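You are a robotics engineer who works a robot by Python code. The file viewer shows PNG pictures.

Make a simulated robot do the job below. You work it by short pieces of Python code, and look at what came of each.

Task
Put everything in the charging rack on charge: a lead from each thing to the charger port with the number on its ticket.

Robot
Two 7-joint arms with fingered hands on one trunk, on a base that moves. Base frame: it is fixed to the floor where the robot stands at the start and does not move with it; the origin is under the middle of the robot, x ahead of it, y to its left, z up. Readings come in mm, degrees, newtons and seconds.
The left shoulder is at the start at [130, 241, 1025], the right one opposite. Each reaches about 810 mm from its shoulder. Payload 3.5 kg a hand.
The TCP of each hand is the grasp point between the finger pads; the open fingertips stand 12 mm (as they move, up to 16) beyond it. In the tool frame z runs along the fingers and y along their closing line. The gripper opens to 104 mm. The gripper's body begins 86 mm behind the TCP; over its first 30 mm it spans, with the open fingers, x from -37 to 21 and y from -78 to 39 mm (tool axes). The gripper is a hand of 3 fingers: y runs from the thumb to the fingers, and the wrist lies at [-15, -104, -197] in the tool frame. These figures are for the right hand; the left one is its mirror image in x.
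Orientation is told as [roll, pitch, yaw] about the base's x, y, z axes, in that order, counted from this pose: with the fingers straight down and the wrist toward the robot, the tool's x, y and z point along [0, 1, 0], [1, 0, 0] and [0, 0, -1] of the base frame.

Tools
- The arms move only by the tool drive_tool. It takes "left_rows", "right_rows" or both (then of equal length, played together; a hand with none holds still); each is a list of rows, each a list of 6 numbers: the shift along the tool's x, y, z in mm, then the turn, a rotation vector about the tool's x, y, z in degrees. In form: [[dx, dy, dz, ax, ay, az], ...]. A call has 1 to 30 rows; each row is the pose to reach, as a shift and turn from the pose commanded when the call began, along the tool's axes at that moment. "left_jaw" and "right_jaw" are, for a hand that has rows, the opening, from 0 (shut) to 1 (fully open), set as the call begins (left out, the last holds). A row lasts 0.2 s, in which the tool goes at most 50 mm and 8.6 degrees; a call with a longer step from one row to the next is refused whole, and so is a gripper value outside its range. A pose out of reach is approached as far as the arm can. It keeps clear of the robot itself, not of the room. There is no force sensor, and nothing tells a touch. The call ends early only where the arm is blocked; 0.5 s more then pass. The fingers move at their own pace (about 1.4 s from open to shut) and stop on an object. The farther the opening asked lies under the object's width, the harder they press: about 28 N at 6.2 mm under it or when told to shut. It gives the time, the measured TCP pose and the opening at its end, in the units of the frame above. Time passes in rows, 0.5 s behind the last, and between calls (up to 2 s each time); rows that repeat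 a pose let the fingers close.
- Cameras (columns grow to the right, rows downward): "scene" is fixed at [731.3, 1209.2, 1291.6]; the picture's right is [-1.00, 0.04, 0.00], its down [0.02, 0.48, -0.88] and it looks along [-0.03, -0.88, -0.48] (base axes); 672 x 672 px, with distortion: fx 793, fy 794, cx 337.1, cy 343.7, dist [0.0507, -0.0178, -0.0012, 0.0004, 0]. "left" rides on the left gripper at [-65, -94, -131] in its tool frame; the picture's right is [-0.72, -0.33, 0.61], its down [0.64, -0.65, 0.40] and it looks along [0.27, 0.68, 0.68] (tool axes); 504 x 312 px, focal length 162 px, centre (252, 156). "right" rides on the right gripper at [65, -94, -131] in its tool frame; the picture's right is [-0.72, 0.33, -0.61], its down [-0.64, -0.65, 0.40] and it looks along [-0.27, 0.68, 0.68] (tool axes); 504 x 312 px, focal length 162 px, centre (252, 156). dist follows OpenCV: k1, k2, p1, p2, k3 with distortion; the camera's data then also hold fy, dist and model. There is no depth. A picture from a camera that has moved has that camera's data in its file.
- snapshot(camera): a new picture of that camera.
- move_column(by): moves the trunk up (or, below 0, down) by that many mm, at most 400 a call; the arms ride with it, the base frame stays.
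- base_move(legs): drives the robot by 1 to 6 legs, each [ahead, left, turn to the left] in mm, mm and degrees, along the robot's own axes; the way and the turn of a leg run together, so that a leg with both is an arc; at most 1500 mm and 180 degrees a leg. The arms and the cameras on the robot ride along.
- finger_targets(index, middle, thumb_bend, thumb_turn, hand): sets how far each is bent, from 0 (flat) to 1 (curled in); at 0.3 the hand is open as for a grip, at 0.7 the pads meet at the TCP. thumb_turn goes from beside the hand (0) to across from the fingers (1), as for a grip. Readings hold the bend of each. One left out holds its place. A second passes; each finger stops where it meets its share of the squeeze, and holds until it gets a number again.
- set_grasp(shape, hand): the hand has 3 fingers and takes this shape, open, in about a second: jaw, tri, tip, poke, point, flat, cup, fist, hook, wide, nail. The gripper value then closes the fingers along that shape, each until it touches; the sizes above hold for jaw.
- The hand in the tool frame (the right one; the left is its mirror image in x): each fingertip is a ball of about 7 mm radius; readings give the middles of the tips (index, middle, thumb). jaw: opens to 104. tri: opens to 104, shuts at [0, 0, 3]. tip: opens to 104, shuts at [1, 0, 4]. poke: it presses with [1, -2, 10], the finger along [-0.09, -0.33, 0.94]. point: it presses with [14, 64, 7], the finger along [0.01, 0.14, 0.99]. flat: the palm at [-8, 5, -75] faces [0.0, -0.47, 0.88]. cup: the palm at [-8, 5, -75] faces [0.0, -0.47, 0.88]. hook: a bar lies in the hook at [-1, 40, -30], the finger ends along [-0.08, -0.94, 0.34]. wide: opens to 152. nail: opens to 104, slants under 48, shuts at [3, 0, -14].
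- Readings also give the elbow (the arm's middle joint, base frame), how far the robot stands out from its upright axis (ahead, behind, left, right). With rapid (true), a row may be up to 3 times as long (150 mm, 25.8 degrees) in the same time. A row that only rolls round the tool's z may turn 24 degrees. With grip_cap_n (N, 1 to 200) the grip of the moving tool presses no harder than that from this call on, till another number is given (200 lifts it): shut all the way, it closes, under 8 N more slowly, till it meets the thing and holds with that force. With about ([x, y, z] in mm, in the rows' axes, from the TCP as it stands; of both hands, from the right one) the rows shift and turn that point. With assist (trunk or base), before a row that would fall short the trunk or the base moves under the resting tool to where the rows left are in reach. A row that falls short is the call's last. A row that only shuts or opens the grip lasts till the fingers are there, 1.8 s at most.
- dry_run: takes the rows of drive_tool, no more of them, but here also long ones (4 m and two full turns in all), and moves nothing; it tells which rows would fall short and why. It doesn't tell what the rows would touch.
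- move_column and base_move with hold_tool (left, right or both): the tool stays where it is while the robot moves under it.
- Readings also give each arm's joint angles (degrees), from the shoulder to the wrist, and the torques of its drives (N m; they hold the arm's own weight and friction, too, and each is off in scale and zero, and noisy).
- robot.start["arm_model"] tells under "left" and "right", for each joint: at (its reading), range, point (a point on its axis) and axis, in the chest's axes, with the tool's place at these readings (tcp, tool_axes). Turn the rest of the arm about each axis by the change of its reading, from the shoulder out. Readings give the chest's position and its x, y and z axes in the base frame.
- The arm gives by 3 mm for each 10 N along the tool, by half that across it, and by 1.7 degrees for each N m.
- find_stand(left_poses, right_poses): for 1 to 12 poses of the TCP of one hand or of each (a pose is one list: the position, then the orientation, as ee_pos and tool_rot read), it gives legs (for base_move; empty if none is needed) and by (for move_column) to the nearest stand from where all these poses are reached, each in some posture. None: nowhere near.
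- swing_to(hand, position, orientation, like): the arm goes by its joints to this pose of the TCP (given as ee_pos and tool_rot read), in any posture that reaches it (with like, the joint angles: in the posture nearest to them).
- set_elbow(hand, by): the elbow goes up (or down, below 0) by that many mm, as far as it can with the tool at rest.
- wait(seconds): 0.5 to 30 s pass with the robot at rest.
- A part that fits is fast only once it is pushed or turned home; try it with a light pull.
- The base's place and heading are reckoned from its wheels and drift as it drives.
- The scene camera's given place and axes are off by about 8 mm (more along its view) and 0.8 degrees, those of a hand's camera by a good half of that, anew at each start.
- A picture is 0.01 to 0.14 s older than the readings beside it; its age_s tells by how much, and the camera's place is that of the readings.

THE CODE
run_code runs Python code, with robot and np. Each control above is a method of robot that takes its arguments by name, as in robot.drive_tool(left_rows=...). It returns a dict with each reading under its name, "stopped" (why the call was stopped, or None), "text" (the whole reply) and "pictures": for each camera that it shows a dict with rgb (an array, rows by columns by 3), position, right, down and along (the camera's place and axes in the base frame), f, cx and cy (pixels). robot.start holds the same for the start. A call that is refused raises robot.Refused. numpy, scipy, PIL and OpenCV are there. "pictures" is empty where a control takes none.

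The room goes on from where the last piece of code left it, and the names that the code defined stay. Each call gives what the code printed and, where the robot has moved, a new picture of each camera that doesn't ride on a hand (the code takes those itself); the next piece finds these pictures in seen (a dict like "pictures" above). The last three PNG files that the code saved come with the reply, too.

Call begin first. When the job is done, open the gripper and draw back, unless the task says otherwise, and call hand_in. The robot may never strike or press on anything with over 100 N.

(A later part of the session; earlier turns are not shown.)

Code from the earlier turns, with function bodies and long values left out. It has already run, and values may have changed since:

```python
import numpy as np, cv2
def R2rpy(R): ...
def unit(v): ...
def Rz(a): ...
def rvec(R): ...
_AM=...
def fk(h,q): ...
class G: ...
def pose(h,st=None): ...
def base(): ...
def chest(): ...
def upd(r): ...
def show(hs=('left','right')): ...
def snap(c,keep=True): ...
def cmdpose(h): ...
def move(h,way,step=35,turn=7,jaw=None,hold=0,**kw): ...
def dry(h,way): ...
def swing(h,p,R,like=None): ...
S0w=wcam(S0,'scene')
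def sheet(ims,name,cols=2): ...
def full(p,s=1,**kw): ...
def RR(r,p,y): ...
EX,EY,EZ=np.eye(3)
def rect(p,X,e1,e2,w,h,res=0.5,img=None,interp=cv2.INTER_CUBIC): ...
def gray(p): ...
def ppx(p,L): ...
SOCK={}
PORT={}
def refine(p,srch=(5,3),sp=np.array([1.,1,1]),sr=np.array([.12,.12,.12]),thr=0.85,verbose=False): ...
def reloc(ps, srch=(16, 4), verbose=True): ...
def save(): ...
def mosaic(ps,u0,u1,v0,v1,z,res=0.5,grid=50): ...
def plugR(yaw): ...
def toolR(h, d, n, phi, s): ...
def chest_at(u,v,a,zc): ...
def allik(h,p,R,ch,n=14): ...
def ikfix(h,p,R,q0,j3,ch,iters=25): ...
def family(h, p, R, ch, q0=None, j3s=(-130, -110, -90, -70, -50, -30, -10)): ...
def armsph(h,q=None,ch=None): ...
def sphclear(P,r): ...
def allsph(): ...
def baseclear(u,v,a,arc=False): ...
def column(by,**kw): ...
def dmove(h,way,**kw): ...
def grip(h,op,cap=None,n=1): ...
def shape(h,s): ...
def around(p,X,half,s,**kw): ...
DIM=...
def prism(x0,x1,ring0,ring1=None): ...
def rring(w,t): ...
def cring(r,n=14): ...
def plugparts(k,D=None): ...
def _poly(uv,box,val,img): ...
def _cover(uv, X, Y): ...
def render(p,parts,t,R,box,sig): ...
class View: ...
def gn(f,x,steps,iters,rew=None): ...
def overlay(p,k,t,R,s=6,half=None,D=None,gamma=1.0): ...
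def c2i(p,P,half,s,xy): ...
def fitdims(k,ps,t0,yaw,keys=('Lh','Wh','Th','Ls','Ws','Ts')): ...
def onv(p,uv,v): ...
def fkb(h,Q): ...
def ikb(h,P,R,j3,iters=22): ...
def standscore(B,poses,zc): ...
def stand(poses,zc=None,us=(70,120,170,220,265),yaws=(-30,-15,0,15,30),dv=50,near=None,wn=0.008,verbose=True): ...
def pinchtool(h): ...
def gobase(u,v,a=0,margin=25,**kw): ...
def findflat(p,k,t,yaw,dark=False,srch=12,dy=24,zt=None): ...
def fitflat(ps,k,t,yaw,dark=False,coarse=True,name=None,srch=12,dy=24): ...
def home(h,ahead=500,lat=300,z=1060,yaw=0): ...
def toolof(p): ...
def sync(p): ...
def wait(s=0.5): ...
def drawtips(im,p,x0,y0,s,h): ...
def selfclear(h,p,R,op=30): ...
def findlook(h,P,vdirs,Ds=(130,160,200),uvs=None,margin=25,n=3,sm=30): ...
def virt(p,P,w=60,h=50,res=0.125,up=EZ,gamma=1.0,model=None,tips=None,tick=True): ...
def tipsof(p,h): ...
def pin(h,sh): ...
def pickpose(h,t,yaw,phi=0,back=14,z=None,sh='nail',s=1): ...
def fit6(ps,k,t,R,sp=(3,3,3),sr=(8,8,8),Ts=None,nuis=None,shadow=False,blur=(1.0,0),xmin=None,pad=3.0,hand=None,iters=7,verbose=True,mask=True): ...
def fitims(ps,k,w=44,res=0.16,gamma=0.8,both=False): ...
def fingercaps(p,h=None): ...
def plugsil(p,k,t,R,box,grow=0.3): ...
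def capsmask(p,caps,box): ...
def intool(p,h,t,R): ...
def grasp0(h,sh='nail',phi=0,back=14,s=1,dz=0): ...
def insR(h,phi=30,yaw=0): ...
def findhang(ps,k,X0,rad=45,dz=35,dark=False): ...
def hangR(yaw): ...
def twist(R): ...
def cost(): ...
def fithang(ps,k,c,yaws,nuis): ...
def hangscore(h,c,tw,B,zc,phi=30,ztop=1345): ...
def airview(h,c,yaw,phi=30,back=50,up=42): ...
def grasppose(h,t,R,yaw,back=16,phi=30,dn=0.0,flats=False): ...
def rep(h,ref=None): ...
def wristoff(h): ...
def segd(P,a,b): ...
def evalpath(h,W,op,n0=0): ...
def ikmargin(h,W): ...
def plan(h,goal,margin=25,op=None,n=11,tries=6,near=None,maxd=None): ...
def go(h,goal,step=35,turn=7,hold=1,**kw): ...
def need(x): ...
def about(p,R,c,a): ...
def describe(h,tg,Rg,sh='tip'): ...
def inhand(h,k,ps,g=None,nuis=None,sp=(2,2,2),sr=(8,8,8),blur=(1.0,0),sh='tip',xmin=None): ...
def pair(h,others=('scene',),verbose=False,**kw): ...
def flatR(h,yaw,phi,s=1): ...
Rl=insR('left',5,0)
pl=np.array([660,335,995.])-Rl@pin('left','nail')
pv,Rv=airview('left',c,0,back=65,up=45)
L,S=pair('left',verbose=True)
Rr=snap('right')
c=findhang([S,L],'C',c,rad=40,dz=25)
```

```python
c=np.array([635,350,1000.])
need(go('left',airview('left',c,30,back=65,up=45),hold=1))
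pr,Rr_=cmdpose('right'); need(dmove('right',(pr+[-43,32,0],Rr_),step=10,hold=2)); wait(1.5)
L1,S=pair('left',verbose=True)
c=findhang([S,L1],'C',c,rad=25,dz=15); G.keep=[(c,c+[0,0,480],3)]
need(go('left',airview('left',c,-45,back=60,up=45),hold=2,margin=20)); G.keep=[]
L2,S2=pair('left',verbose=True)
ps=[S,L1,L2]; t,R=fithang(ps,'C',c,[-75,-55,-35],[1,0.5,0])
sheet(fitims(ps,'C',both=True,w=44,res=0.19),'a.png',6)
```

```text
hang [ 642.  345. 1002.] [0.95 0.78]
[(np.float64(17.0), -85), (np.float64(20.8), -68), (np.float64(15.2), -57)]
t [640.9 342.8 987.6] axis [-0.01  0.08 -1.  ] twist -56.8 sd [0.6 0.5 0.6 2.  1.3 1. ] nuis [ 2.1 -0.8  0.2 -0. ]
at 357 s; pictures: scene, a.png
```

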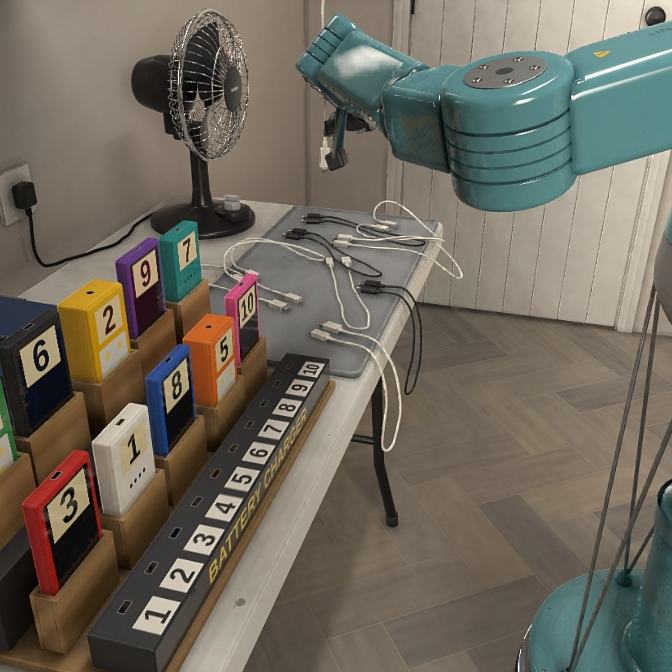

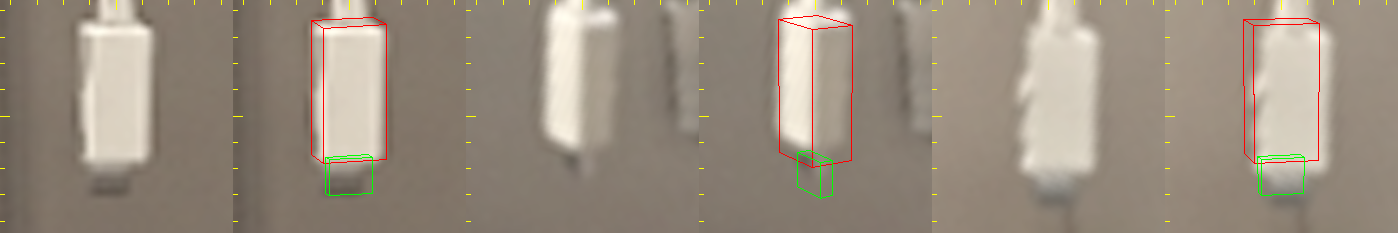

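```python
lib24=r'''
def fithang(ps,k,c,yaws,nuis):
    out=[]
    for y in yaws:
        t,R=fit6(ps,k,c-[0,0,13],hangR(y),sp=(5,5,5),sr=(15,12,12),nuis=nuis,blur=(2.2,1,0),iters=5,verbose=False); out.append((cost(),t,R,G.fit))
    print([(round(float(o[0])*1000,1),round(twist(o[2]))) for o in out])
    cst,t,R,G.fit=min(out,key=lambda o:o[0]); print('t',t.round(1),'axis',R[:,0].round(2),'twist',round(twist(R),1),'sd',np.sqrt(np.diag(G.fit['cov']))[:6].round(1),'nuis',G.fit['x'][6:].round(1)); return t,R
'''
open('lib24.py','w').write(lib24); exec(lib24)
t,R=fithang(ps,'C',c,[-60,-45],[2,2,0])
sheet(fitims(ps,'C',both=True,w=44,res=0.19),'a.png',6)
for p in (L1,L2): print(toolof(p)[0]-p['poses']['left'][0],rvec(toolof(p)[1]@p['poses']['left'][1].T),p['poses']['right'][0],p['st']['chest position'])
```

```text
[(14.0, -76), (8.4, -58)]
t [639.3 343.6 986.8] axis [ 0.02  0.09 -1.  ] twist -58.1 sd [0.7 0.8 1.4 1.8 1.1 0.7] nuis [ 4.4 -0.1  3.1 -0.4]
[ 0.47 -0.98  1.34] [-0.04 -0.06 -0.11] [ 622.14  373.88 1465.  ] [206.0, 365.7, 1232.0]
[-1.96  0.15  0.35] [0.2  0.17 0.03] [ 622.3   374.04 1465.  ] [205.5, 364.9, 1233.1]
at 357 s; pictures: a.png
```

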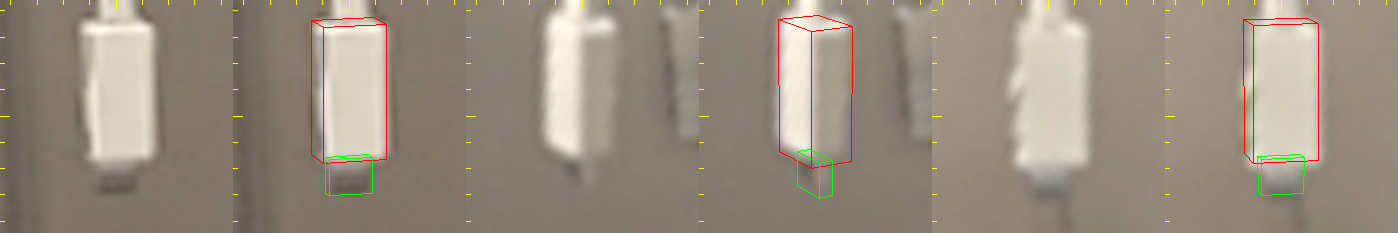

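```python
wait(1); L3,S3=pair('left')
sheet([virt(p,c,44,50,0.19) for p in (S,S2,S3,L2,L3)],'a.png',6)
for p in (L1,L2,L3): print(toolof(p)[0],p['poses']['left'][0])
```

```text
[ 575.75  312.95 1049.84] [ 575.28  313.93 1048.5 ]
[ 594.1   388.57 1050.15] [ 596.07  388.42 1049.8 ]
[ 594.06  388.45 1050.25] [ 596.03  388.2  1049.9 ]
at 358 s; pictures: scene, a.png
```

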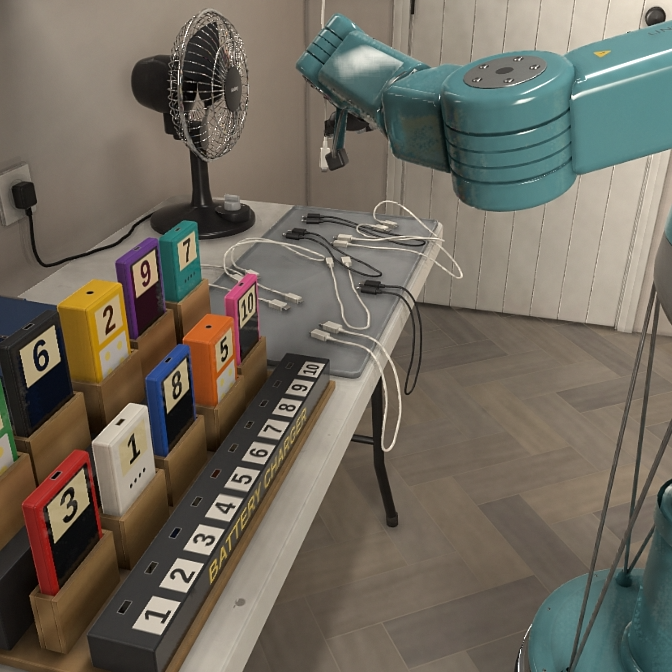

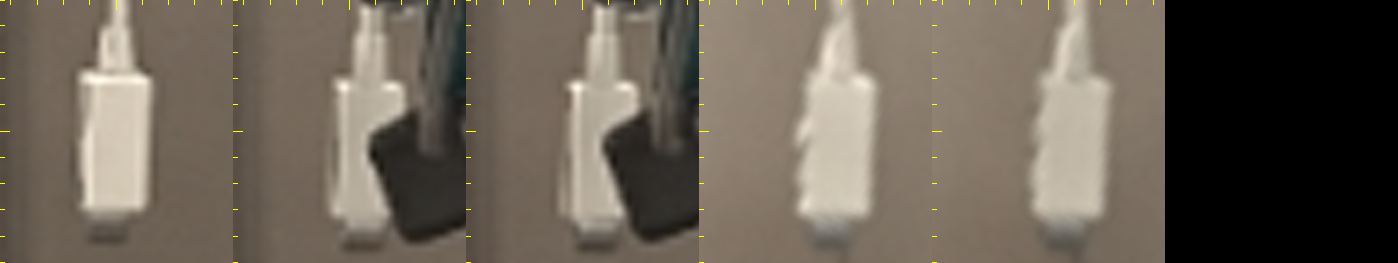

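```python
lib25=r'''
def settle(c,maxn=10,dt=1.0):
    prev=None
    for i in range(maxn):
        wait(dt); S=snap('scene',False); o=rect(S,c,unit(np.cross(unit(c-S['position']),EZ)),-EZ,70,70,0.5,gray(S)**(1/2.2))[0]; o=(o-o.mean())/o.std()
        if prev is not None:
            cc=cv2.matchTemplate(o,prev[12:-12,12:-12],cv2.TM_CCOEFF_NORMED); j,k=np.unravel_index(cc.argmax(),cc.shape)
            if (j,k)==(12,12) and cc.max()>0.985 and abs(cc[12,11]-cc[12,13])<0.35*(2*cc[12,12]-cc[12,11]-cc[12,13]): break
        prev=o
    print('settled after',i+1)
'''
open('lib25.py','w').write(lib25); exec(lib25)
c=np.array([637,343,1000.]); G.keep=[(c,c+[0,0,480],3)]
need(go('left',airview('left',c,25,back=65,up=45),hold=2,margin=20)); settle(c)
L1,S=pair('left')
need(go('left',airview('left',c,-50,back=60,up=45),hold=2,margin=20)); G.keep=[]
L2,S2=pair('left')
ps=[S,L1,L2]; t,R=fithang(ps,'C',c,[-58],[1.5,1.2,0])
sheet(fitims(ps,'C',both=True,w=44,res=0.19),'a.png',6)
```

```text
settled after 2
[(6.9, -60)]
t [636.7 350.7 988.1] axis [-0.    0.12 -0.99] twist -59.8 sd [0.4 0.4 1.1 2.  1.1 0.7] nuis [ 0.2 -0.8 -1.2 -0. ]
at 366 s; pictures: scene, a.png
```

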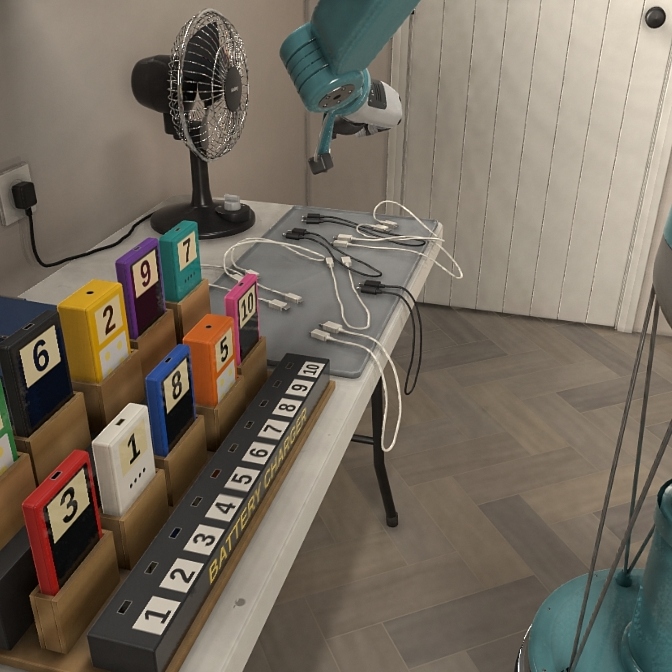

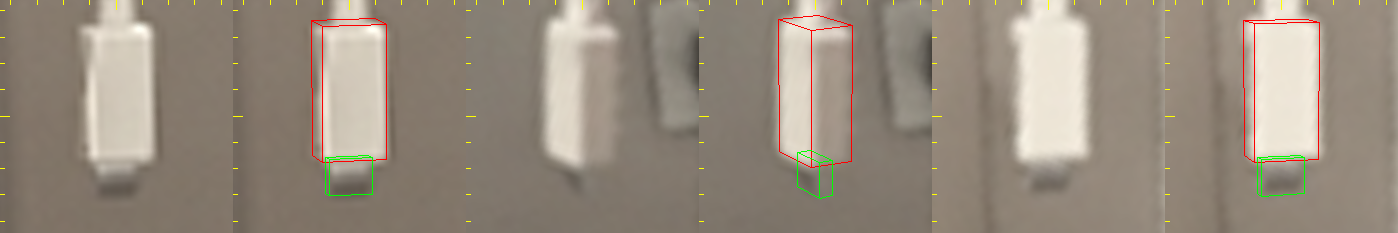

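```python
DIM['C']['Ls']=6.3
lib26=r'''
def airgrasp(h,k,t,R,yaw,back=16.5,phi=30):
    pg,Rg,n=grasppose(h,t,R,yaw,back=back,phi=phi); way=[(pg+n*42,Rg),(pg,Rg)]
    d=dry(h,way)
    if 'every row' not in d: print(d[:200]); need(False)
    need(move(h,way[:1],step=20)); need(move(h,way[1:],step=12,hold=1)); p0=snap(h)
    grip(h,0,cap=4,n=8); rep(h); p1=snap(h)
    tg,Rg_=inhand(h,k,[p1],grasp0(h,'tip',phi,back),sp=(2,0.5,3),sr=(6,4,8),blur=(1.5,0))
    G.g[h]=(tg,Rg_); G.ims=[virt(p0,t-R[:,0]*8,44,44,0.16,up=-R[:,0],gamma=0.8)]+fitims([p1],k,both=True)
def squeeze(h,k,cap=22):
    grip(h,0,cap=12,n=4); grip(h,0,cap=cap,n=4); wait(1); rep(h); p1=snap(h)
    G.g[h]=inhand(h,k,[p1],sp=(2,0.5,2),sr=(4,3,6),blur=(1.2,0)); G.ims+=fitims([p1],k,both=True); return p1
'''
open('lib26.py','w').write(lib26); exec(lib26)
sync(L2); airgrasp('left','C',t,R,-60)
sheet(G.ims,'a.png',5)
```

```text
left  op 2.7 [0.0, 11.1, 4.1] [-0.3, -11.5, 3.7]
fit C dx [ 1.9 -0.1 -1.2  1.   0.5  0.8] sd [0.35 0.48 0.94 3.85 3.22 3.27] [0.043]
left pinch at (back,w,n) [18.4  0.4  1. ] rot (twist,pitch,yaw) [1.  0.5 0.8] tip in tool [-22.31  -0.47  18.31]
at 372 s; pictures: scene, a.png
```

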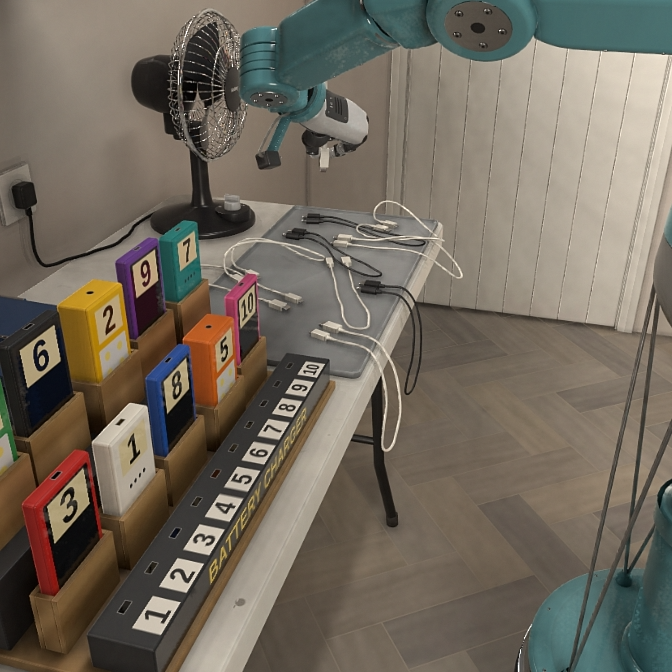

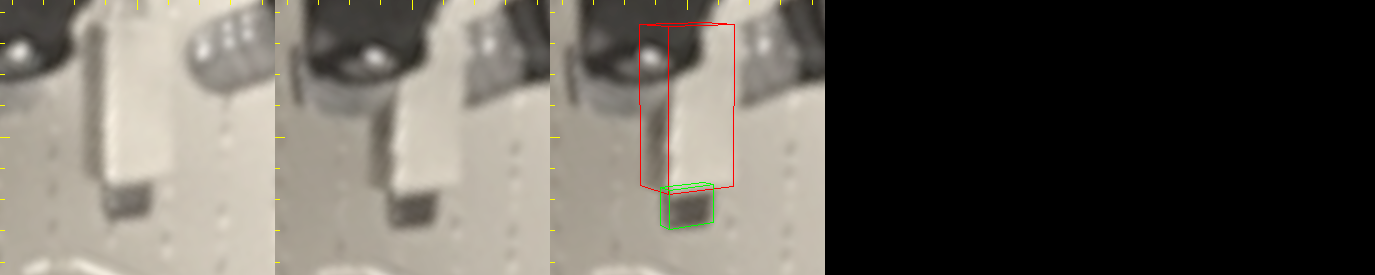

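```python
refC=squeeze('left','C'); sheet(G.ims[-2:],'a.png',5)
need(go('right',((640,190,1300),RR(35,0,20)),step=25))
need(go('left',((600,480,1130),insR('left',45,-10)),step=25))
need(go('right',((610,240,1150),insR('right',50,15)),step=25)); show()
def inspose(h,X,dz=0,g=None,yaw=0):
    tg,Rg=g or G.g[h]; Rp=hangR(yaw); R=Rp@Rg.T; return np.array(X,float)+[0,0,dz]-R@tg,R
for zc in [1100,1170,1230]:
    stand([('left',*inspose('left',SOCK[1],0)),('left',*inspose('left',SOCK[1],60)),('right',(600,620,1080),insR('right',50,15))],zc,us=(20,70,120,170),yaws=(0,),wn=0)
    stand([('right',*inspose('right',PORT[1],0)),('right',*inspose('right',PORT[1],60))],zc,us=(20,70,120,170),yaws=(0,),wn=0)
```

```text
left  op 2.2 [-1.4, 11.0, 5.2] [-0.5, -11.6, 2.9]
fit C dx [ 0.1  0.   0.1 -0.1  0.4 -1.5] sd [0.32 0.46 0.81 3.01 2.56 2.78] [0.044]
left pinch at (back,w,n) [18.5 -0.2  0.8] rot (twist,pitch,yaw) [ 0.9  1.  -0.7] tip in tool [-22.43  -0.65  18.34]
left [ 601.4  478.1 1130.9] rpy [  45.5   -0.2 -100.1] open 2.2 q [142, 26, -143, 106, 21, 7, 43]
right [ 609.2  239.4 1150.9] rpy [-40.    0.5 105. ] open 6.1 q [92, 52, -68, 96, 108, -60, -78]
base [ 47.4 413.1   0.1] chest [  85.  415. 1232.] t 385.6
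stand [ 20.   729.34   0.  ] score 35.0 best 35.0 [[22, 28, 35, 44, 55], [23, 31, 40, 50, 53], [28, 43, 56, 45, 30]]
stand [ 20.   922.23   0.  ] score 35.0 best 35.0 [[32, 43, 43, 37, 11], [32, 46, 45, 38, 16]]
stand [ 70.   779.34   0.  ] score 35.0 best 35.0 [[32, 33, 37, 43, 47], [32, 36, 42, 48, 48], [32, 49, 50, 50, 40]]
stand [ 70.   922.23   0.  ] score 35.0 best 35.0 [[32, 41, 37, 36, 12], [32, 46, 45, 37, 11]]
stand [120.   829.34   0.  ] score 35.0 best 35.0 [[32, 39, 39, 42, 37], [32, 44, 46, 48, 38], [32, 39, 39, 39, 39]]
stand [170.   922.23   0.  ] score 34.0 best 34.0 [[32, 44, 37, 29, 12], [32, 47, 45, 38, 9]]
at 386 s; pictures: scene, a.png
```

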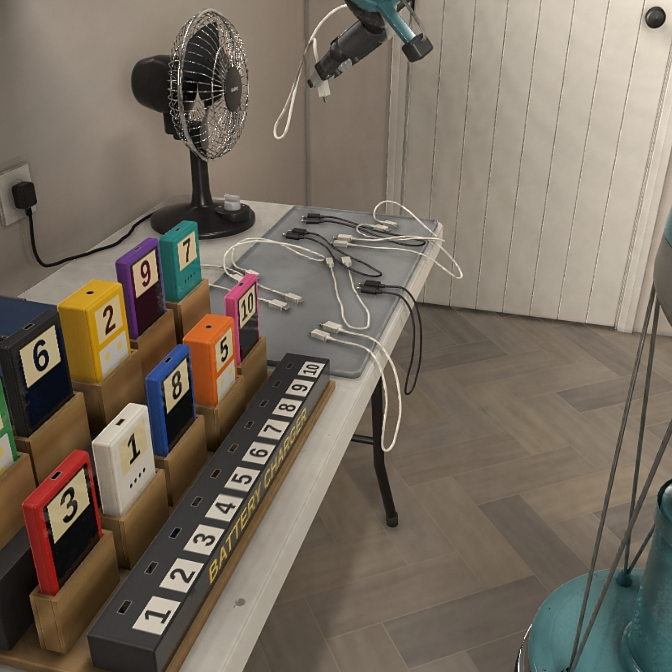

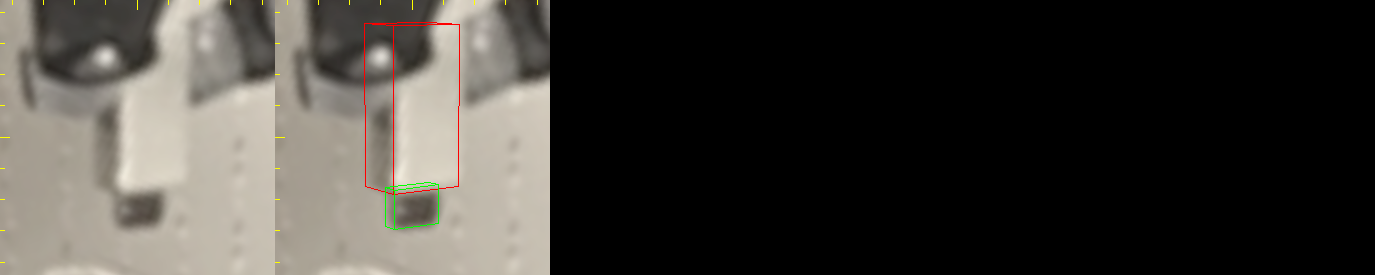

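```python
def elbow(h,by):
    r=upd(robot.set_elbow(hand=h,by=by)); return r
print(G.st['left_elbow']); elbow('left',-220); print(G.st['left_elbow']); show(['left'])
need(dmove('left',((590,520,1170),insR('left',40,0)))); need(dmove('right',((590,240,1180),insR('right',45,10))))
need(gobase(70,790,0)); column(-55); show()
L=snap('left'); Rr=snap('right'); reloc([L,Rr]); print(G.W)
sheet([full(L,1.3),full(Rr,1.3)],'b.png',2)
```

```text
[532.8, 640.5, 1410.3]
[574.5, 697.3, 1271.1]
left [ 602.   477.9 1131.3] rpy [  45.3   -0.2 -100.5] open 2.3 q [105, 43, -93, 106, -90, 36, 130]
base [ 47.4 413.1   0.1] chest [  84.  414. 1236.] t 388.4
left [ 613.7  901.3 1116. ] rpy [ 50.1  -0.4 -90.2] open 2.6 q [76, 41, -46, 120, -116, 68, 141]
right [ 611.7  625.6 1126.6] rpy [-45.2   0.3  99.9] open 5.6 q [75, 50, -39, 111, 90, -70, -63]
base [ 69.7 793.9   0.5] chest [ 121.  799. 1181.] t 395.0
left dx [-1.08 -5.34 -1.45  0.21  0.13  0.17] lm 13 / 13 med 0.08
right dx [-1.46 -3.59  0.28  0.05 -0.13 -0.  ] lm 12 / 13 med 0.08
[17.30251864891978, array([-3.55, -1.07,  0.  ])]
at 396 s; pictures: scene, b.png
```

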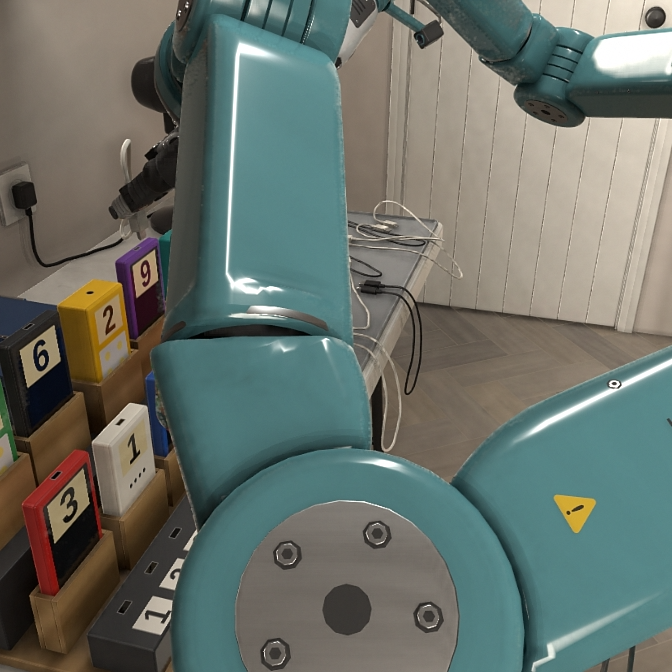

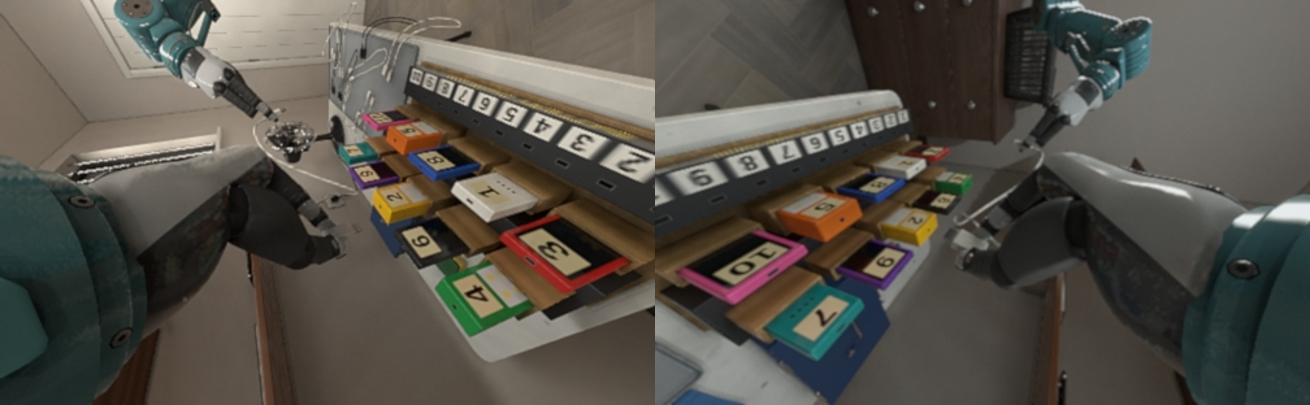

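```python
lib27=r'''
def fkw(h,q):
    c,C=chest(); P,Q,_,_=fk(h,q); return c+C@P,C@Q
def unflip(h,doit=True,j6=8):
    q=np.array(G.st[h+'_joint angles'])
    if q[5]<0: return True
    W=[]
    for a in np.linspace(q[5],min(j6,q[5]),6)[1:]:
        q2=q.copy(); q2[5]=a; W.append(fkw(h,q2))
    print('unflip to',W[-1][0].round(),R2rpy(W[-1][1]).round(),'clear',evalpath(h,W,20).min().round(),'other hand',np.linalg.norm(W[-1][0]-pose('left' if h=='right' else 'right')[0]).round())
    if not doit: return
    if q[5]>j6+2: need(move(h,W))
    q=np.array(G.st[h+'_joint angles']); like=q.copy(); like[4]-=180*np.sign(q[4]); like[6]-=180*np.sign(q[6]); like[5]*=-1
    lo,hi=_AM[h]['rng'].T; swing(h,*pose(h),like=np.clip(like,lo,hi)); show([h])
'''
open('lib27.py','w').write(lib27); exec(lib27)
print(dry('left',[inspose('left',SOCK[1],80),inspose('left',SOCK[1],0)]))
unflip('left',False)
```

```text
every row is in reach
unflip to [ 573.  817. 1322.] [  96.  -37. -129.] clear 123.0 other hand 279.0
at 396 s; pictures: scene
```

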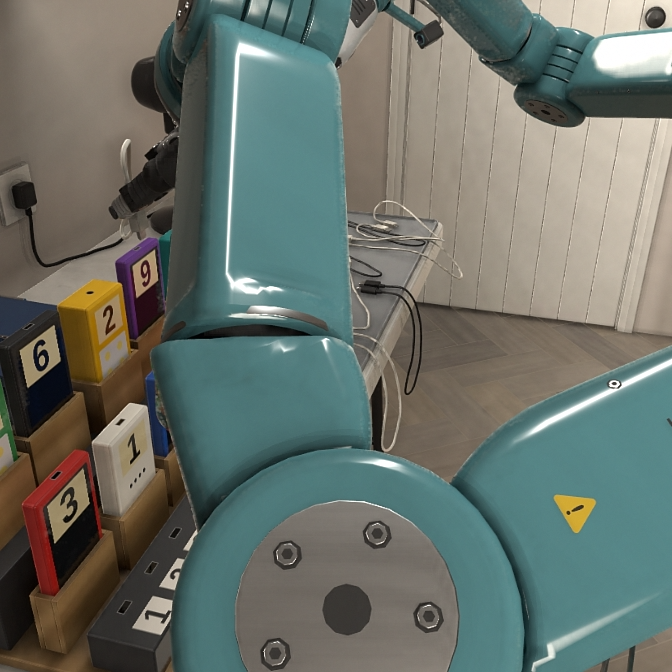

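```python
h='left'; X=SOCK[1]
need(go(h,inspose(h,X,60),margin=20,step=25))
need(dmove(h,inspose(h,X,22),step=15,hold=2,margin=5)); show([h])
ps=pair(h,('scene','right'),verbose=True); ps[1]['bg']=S0w['rgb']
g=inhand(h,'C',ps[:2],sp=(1.5,1.5,1.5),sr=(5,5,5))
sheet(fitims(ps[:2],'C',both=True,w=44,res=0.14),'a.png',4); full(ps[0],1.5).save('b.png')
```

```text
left [669.8 859.8 932.6] rpy [ 59.2  -0.7 -89.4] open 3.0 q [52, 33, -56, 105, -148, 40, 134]
base [ 68.5 788.8   0.6] chest [ 120.  794. 1182.] t 399.9
left dx [-0.07 -0.82 -1.17  0.24  0.06  0.18] lm 9 / 9 med 0.14
right dx [-0.39  0.64  0.13  0.1  -0.12 -0.06] lm 12 / 13 med 0.11
fit C dx [ 0.4  0.2  1.5  0.3 -1.8 -0.4 -0.1 -0. ] sd [0.5  0.64 0.77 4.11 1.72 2.1 ] [0.094, 0.073]
left pinch at (back,w,n) [19.  -0.5 -0.1] rot (twist,pitch,yaw) [ 1.2 -0.8 -1.1] tip in tool [-23.68  -0.5   17.09]
at 400 s; pictures: scene, a.png, b.png
```

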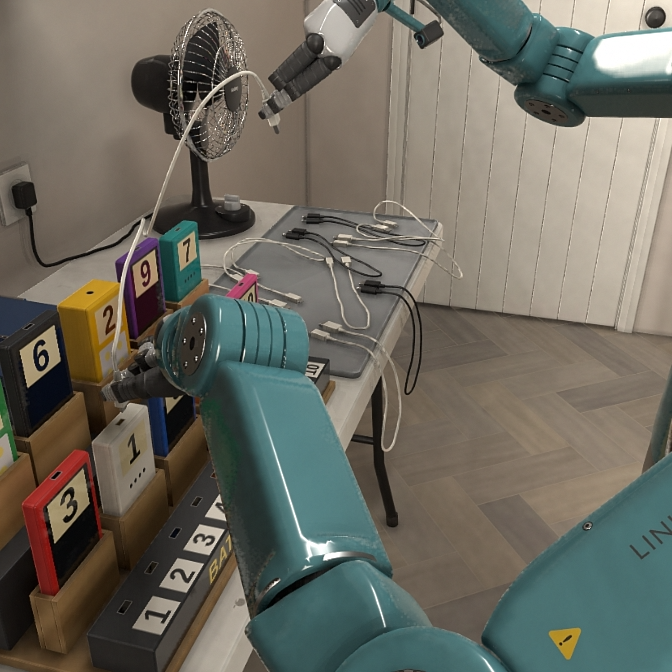

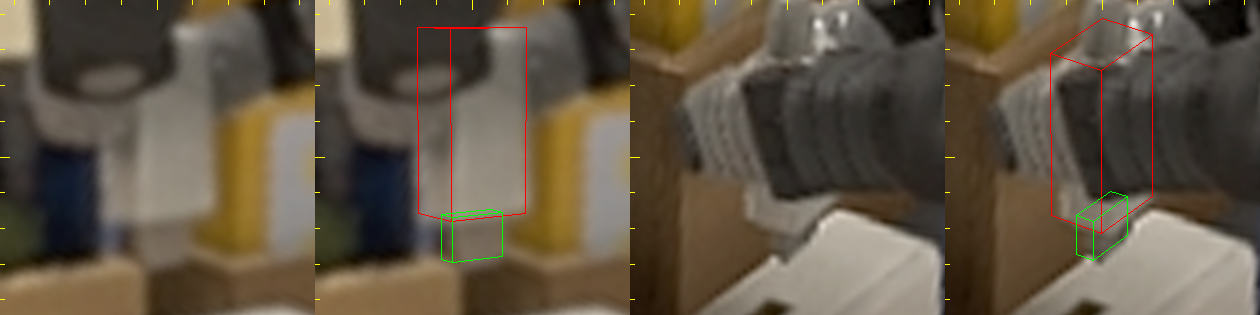

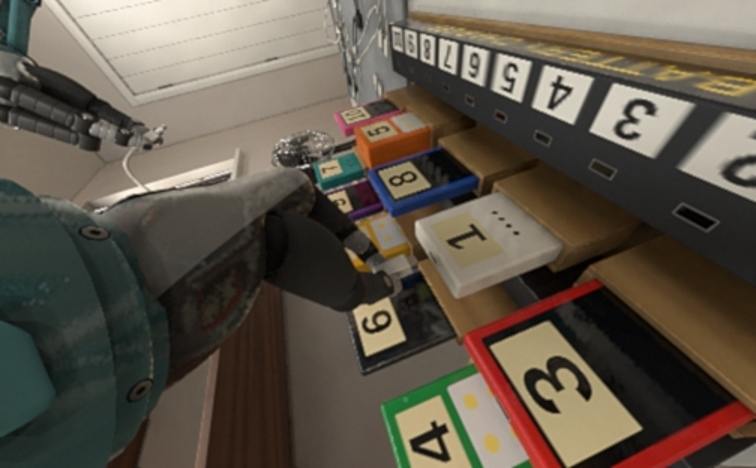

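```python
lib28=r'''
LOOSE=dict(sp=np.array([2.5,2.5,2.5]),sr=np.array([.5,.5,.5]))
def plugnow(p,h=None,g=None):
    h=h or p['cam']; a,A=toolof(p); tg,Rg=g or G.g[h]; return a+A@tg,A@Rg
def tiperr(p,k,X,g=None):
    t,R=plugnow(p,g=g); return t+R[:,0]*DIM[k]['Ls']-X,rvec(R@hangR(0).T)
def servo(h,k,X,dz,tol=0.25,n=4,off=(0,0),yaw=0):
    X=np.array(X,float)+[off[0],off[1],0]
    for i in range(n+1):
        p=snap(h); need(refine(p,**LOOSE) is not None and p['nlm']>=3); sync(p)
        e,r=tiperr(p,k,X); e=e-[0,0,dz-DIM[k]['Ls']]
        if (np.abs(e[:2]).max()<tol and abs(e[2])<0.7 and np.abs(r-[0,0,yaw]).max()<0.8) or i==n: break
        need(move(h,inspose(h,X,dz,yaw=yaw),step=8,hold=1))
    print('servo err',e.round(2),r.round(1),'lm',p['nlm'],'it',i); return p
def sockviews(ps,k,X,g=None,res=0.1,w=32):
    o=[]; t,R=plugnow(ps[0],g=g)
    for p in ps:
        o+=[virt(p,X+[0,0,6],w,w,res,gamma=0.8),virt(p,X+[0,0,6],w,w,res,gamma=0.8,model=(k,t,R),tips=[(X,0.3)])]
    return o
'''
open('lib28.py','w').write(lib28); exec(lib28)
ps=pair(h,**LOOSE,verbose=True); ps[1]['bg']=S0w['rgb']
refC['tool_left']=toolof(refC)
G.g[h]=inhand(h,'C',ps+[refC],sp=(1.5,1.5,1.5),sr=(5,5,5),nuis=[0,0.25,0.2])
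servo(h,'C',X,16); p=servo(h,'C',X,8.3)
ps=pair(h,**LOOSE,verbose=True); ps[1]['bg']=S0w['rgb']; print(G.st[h+'_joint torques'])
sheet(sockviews(ps,'C',X),'a.png',4)
```

```text
left dx [-0.18 -1.15 -0.44  0.38  0.15  0.26] lm 9 / 9 med 0.06
fit C dx [ 0.   0.2  0.6  1.9  0.7  0.6 -0.  -0.   0.  -0.1] sd [0.33 0.59 0.79 2.95 1.68 1.8 ] [0.089, 0.109, 0.052]
left pinch at (back,w,n) [18.5 -0.1 -0.1] rot (twist,pitch,yaw) [ 2.8  1.6 -0.1] tip in tool [-22.72  -0.4   17.88]
servo err [ 0.1   0.12 -0.18] [-0.1 -0.4 -0.1] lm 9 it 2
servo err [0.03 0.21 0.39] [-0.2  0.1  0.4] lm 9 it 3
left dx [ 0.54 -1.02  0.92  0.19  0.11  0.22] lm 9 / 9 med 0.05
[9.08, 0.95, 4.98, 3.79, -0.17, -0.67, 0.13]
at 403 s; pictures: scene, a.png
```

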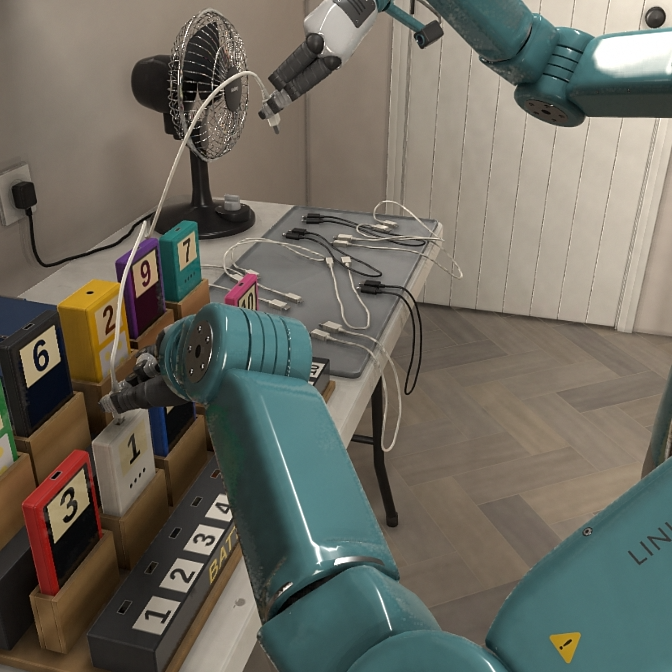

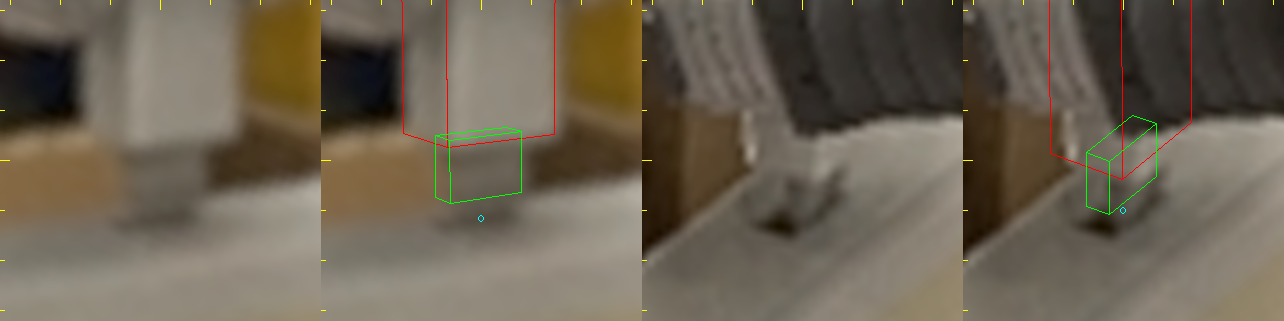

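```python
lib29=r'''
def wrench(h,tq0):
    c,C=chest(); P,Q,pts,axs=fk(h,G.st[h+'_joint angles']); J=np.cross(axs,P-pts)@C.T/1000; d=np.array(G.st[h+'_joint torques'])-tq0
    w=np.array([.5,.7,.8,1,2,2,2]); return -np.linalg.lstsq(J*w[:,None],d*w,rcond=None)[0]
def push(h,k,X,dzs,off=(0,0),yaw=0,show_=True):
    X=np.array(X,float)+[off[0],off[1],0]; out=[]
    for dz in dzs:
        move(h,inspose(h,X,dz,yaw=yaw),step=1.5,hold=1); p=snap(h); refine(p,**LOOSE); t,R=plugnow(p); e,r=tiperr(p,k,X)
        if show_: print('cmd %.1f'%dz,'is %.2f'%(t[2]-X[2]),'xy',e[:2].round(2),'rot',r.round(1),'F',wrench(h,G.tq0).round(1),'lm',p.get('nlm'),G.st[h+'_fingertips'][0],G.st[h+'_fingertips'][2])
        out.append(p)
    return out
'''
open('lib29.py','w').write(lib29); exec(lib29)
G.tq0=np.array(G.st[h+'_joint torques'])
o=push(h,'C',X,[6.5,5,3.5,2])
S=snap('scene')
sheet([virt(p,X+[0,0,8],32,32,0.12,gamma=0.8) for p in o+[S]],'a.png',5)
```

```text
cmd 6.5 is 6.98 xy [ 1.34 -0.53] rot [-0.  -0.4 -0.1] F [ 0.4 -0.3  1. ] lm 9 [-1.0, 10.0, 3.7] [-1.2, -10.9, 4.2]
cmd 5.0 is 5.74 xy [ 1.21 -0.65] rot [-0.  -0.4 -0.1] F [-1.2  0.6  2.9] lm 9 [-1.0, 10.0, 3.7] [0.4, -11.1, 4.1]
cmd 3.5 is 4.79 xy [ 1.19 -1.32] rot [-0.1 -0.4 -0.1] F [-1.9  0.1  3.7] lm 9 [-1.0, 10.0, 3.7] [0.4, -11.1, 4.1]
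cmd 2.0 is 4.20 xy [ 0.73 -1.13] rot [-0.2 -0.6 -0.1] F [-2.   0.2  5.3] lm 8 [-1.0, 10.0, 3.7] [0.4, -11.1, 4.1]
at 405 s; pictures: scene, a.png
```

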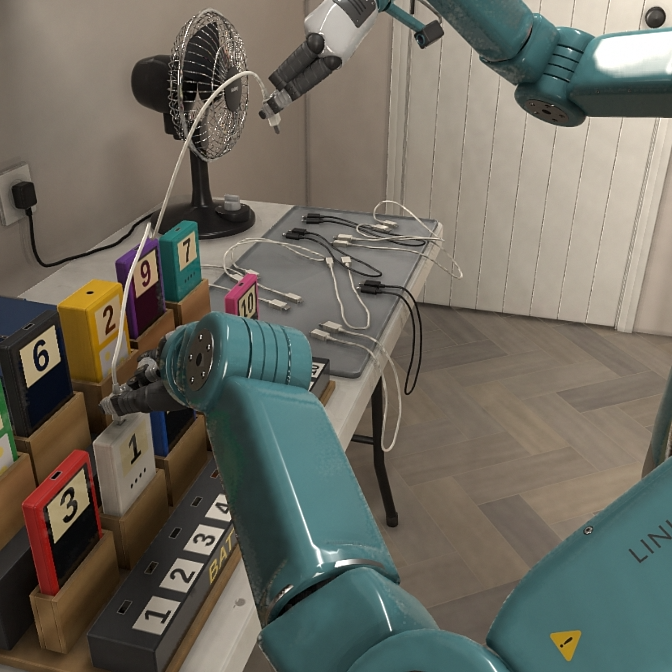

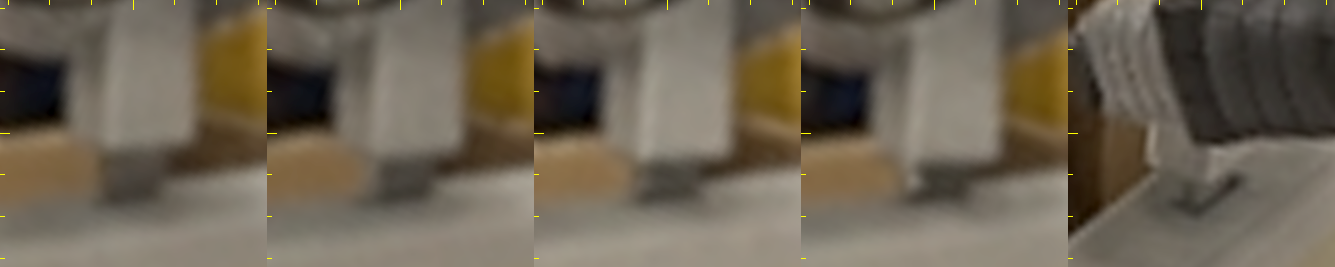

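```python
o=push(h,'C',X,[0.5,-1,-2.5,-4],off=(-0.6,0.9))
S=snap('scene')
sheet([virt(p,X+[0,0,8],32,32,0.12,gamma=0.8) for p in o+[S]],'a.png',5)
```

```text
cmd 0.5 is 3.79 xy [ 1.38 -1.55] rot [-0.2 -0.6 -0.1] F [-1.1 -0.5  6.2] lm 9 [-1.0, 10.0, 3.7] [-0.2, -11.4, 3.2]
cmd -1.0 is 3.10 xy [ 0.23 -1.78] rot [-0.1 -0.4 -0.2] F [-1.8 -0.1  7.7] lm 9 [-1.0, 10.0, 3.7] [-0.2, -11.4, 3.2]
cmd -2.5 is 2.42 xy [ 0.52 -1.97] rot [-0.1 -0.5 -0.2] F [-1.2 -0.4  8.3] lm 9 [-1.0, 10.0, 3.7] [1.8, -11.2, 3.3]
cmd -4.0 is -0.37 xy [ 0.21 -1.56] rot [ 0.  -0.3 -0.2] F [-2.1  0.8  7.3] lm 9 [-1.0, 10.0, 3.7] [0.5, -10.5, 4.3]
at 409 s; pictures: scene, a.png
```

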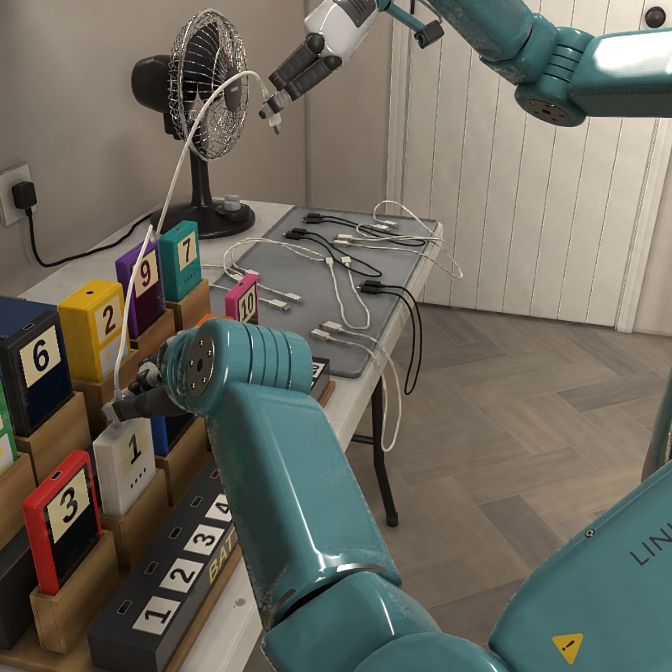

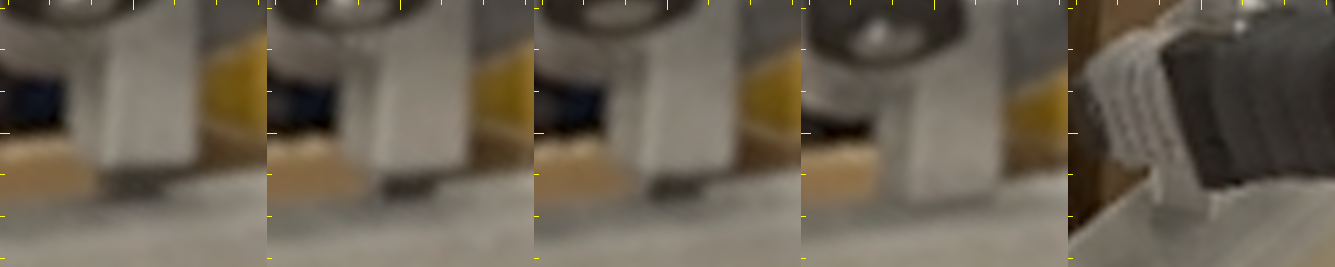

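```python
o=push(h,'C',X,[-6,-1,1.5,3,0],off=(-0.6,0.9))
sheet([virt(p,X+[0,0,8],32,32,0.12,gamma=0.8) for p in o],'a.png',5)
```

```text
cmd -6.0 is -0.91 xy [ 1.57 -1.36] rot [-0.1 -0.5 -0.2] F [-1.  -0.   8.2] lm 9 [-1.0, 10.0, 3.7] [0.5, -10.5, 4.3]
cmd -1.0 is 0.20 xy [ 0.24 -0.87] rot [ 0.1 -0.1 -0.1] F [-0.1 -0.2  3.3] lm 9 [-1.0, 10.0, 3.7] [-1.4, -11.6, 4.1]
cmd 1.5 is 1.22 xy [ 0.1  -0.42] rot [ 0.2 -0.  -0.2] F [ 0.2 -0.5 -0.6] lm 9 [-1.0, 10.0, 3.7] [-2.1, -11.2, 3.9]
cmd 3.0 is 1.72 xy [ 0.89 -0.58] rot [ 0.1 -0.1 -0.2] F [ 0.5 -0.2 -2.5] lm 8 [-1.0, 10.0, 3.7] [-2.1, -11.2, 3.9]
cmd 0.0 is 0.71 xy [ 1.42 -1.02] rot [ 0.1 -0.1 -0.2] F [ 1.3 -0.8 -1.6] lm 8 [-1.0, 10.0, 3.7] [-2.1, -11.2, 3.9]
at 415 s; pictures: scene, a.png
```

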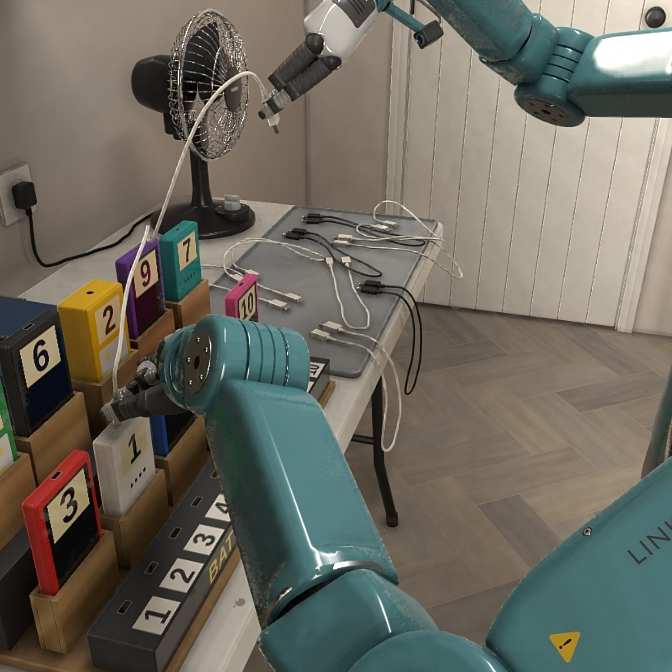

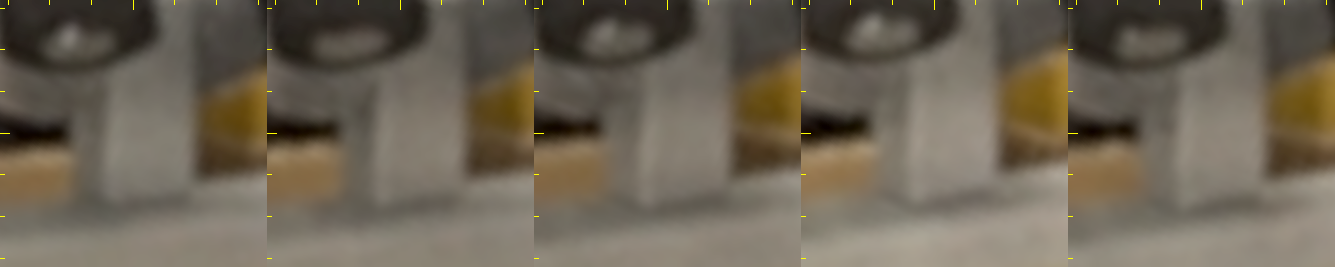

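```python
lib30=r'''
def release(h,k,back=55):
    grip(h,DIM[k]['Wh']+12,cap=200,n=6); p,R=cmdpose(h); pa=snap(h)
    need(move(h,[(p+[-back*0.4,0,3],R),(p+[-back,0,22],R)],step=10)); pb=snap(h); refine(pb,**LOOSE); return pb
def parkpose(h,z=830,ahead=390):
    b=base(); s=1 if h=='left' else -1
    return np.array([b[0],b[1],z])+Rz(b[2])@[ahead,s*340,0],Rz(b[2])@RR(0,-30,0)
'''
open('lib30.py','w').write(lib30); exec(lib30)
pb=release('left','C')
S=snap('scene'); sheet([virt(p,X+[0,0,15],60,60,0.16,gamma=0.8) for p in (pb,S)],'a.png',5)
p,R=cmdpose('left'); need(go('left',((480,1000,1000),insR('left',20,-10))))
unflip('left',False)
```

```text
unflip to [ 520. 1035. 1116.] [ 95. -19. -92.] clear 188.0 other hand 424.0
at 424 s; pictures: scene, a.png
```

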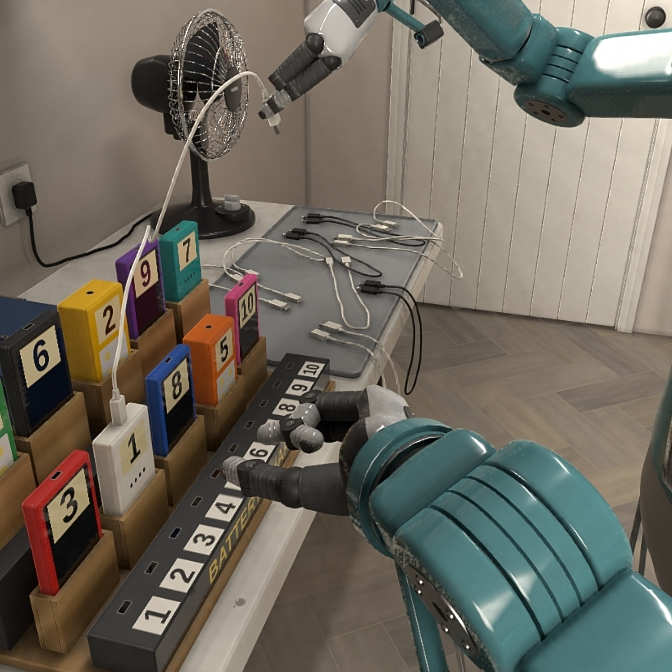

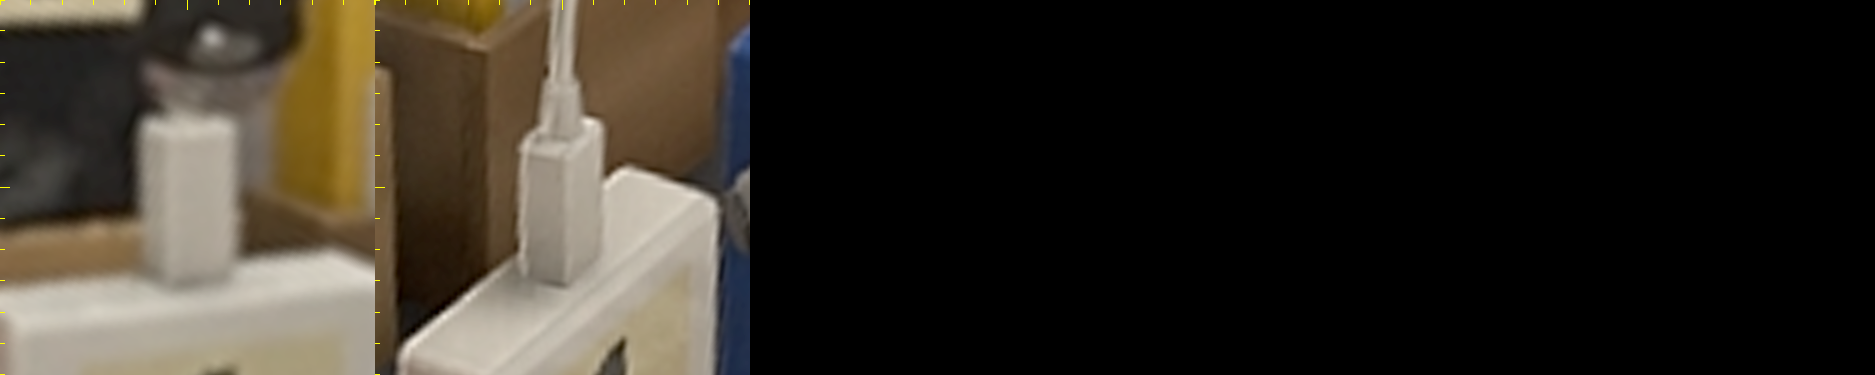

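```python
unflip('left')
need(go('left',parkpose('left')))
need(gobase(60,915,0)); show()
h='right'; X=PORT[1]
need(go(h,((590,900,1080),insR(h,40,0)),step=25))
Rr=snap('right'); reloc([Rr]); Sbg=snap('scene')
full(Rr,1.5).save('b.png')
```

```text
unflip to [ 520. 1035. 1116.] [ 95. -19. -92.] clear 188.0 other hand 424.0
left [ 521.8 1035.5 1115.2] rpy [ 95.6 -18.8 -92.9] open 26.1 q [-25, 72, 14, 143, 91, 18, -105]
base [ 68.5 788.7   0.6] chest [ 121.  793. 1179.] t 430.1
left [ 447.2 1261.9  831. ] rpy [  0.1 -30.3   0.7] open 26.1 q [-31, 76, -15, 133, 136, 48, -72]
right [ 603.   747.9 1125.1] rpy [-45.2   0.3 100.2] open 5.3 q [75, 50, -39, 111, 90, -70, -63]
base [ 59.5 919.6   0.4] chest [ 113.  919. 1180.] t 437.1
right dx [-1.45 -0.18  1.45  0.01 -0.09 -0.17] lm 5 / 6 med 0.08
at 441 s; pictures: scene, b.png
```

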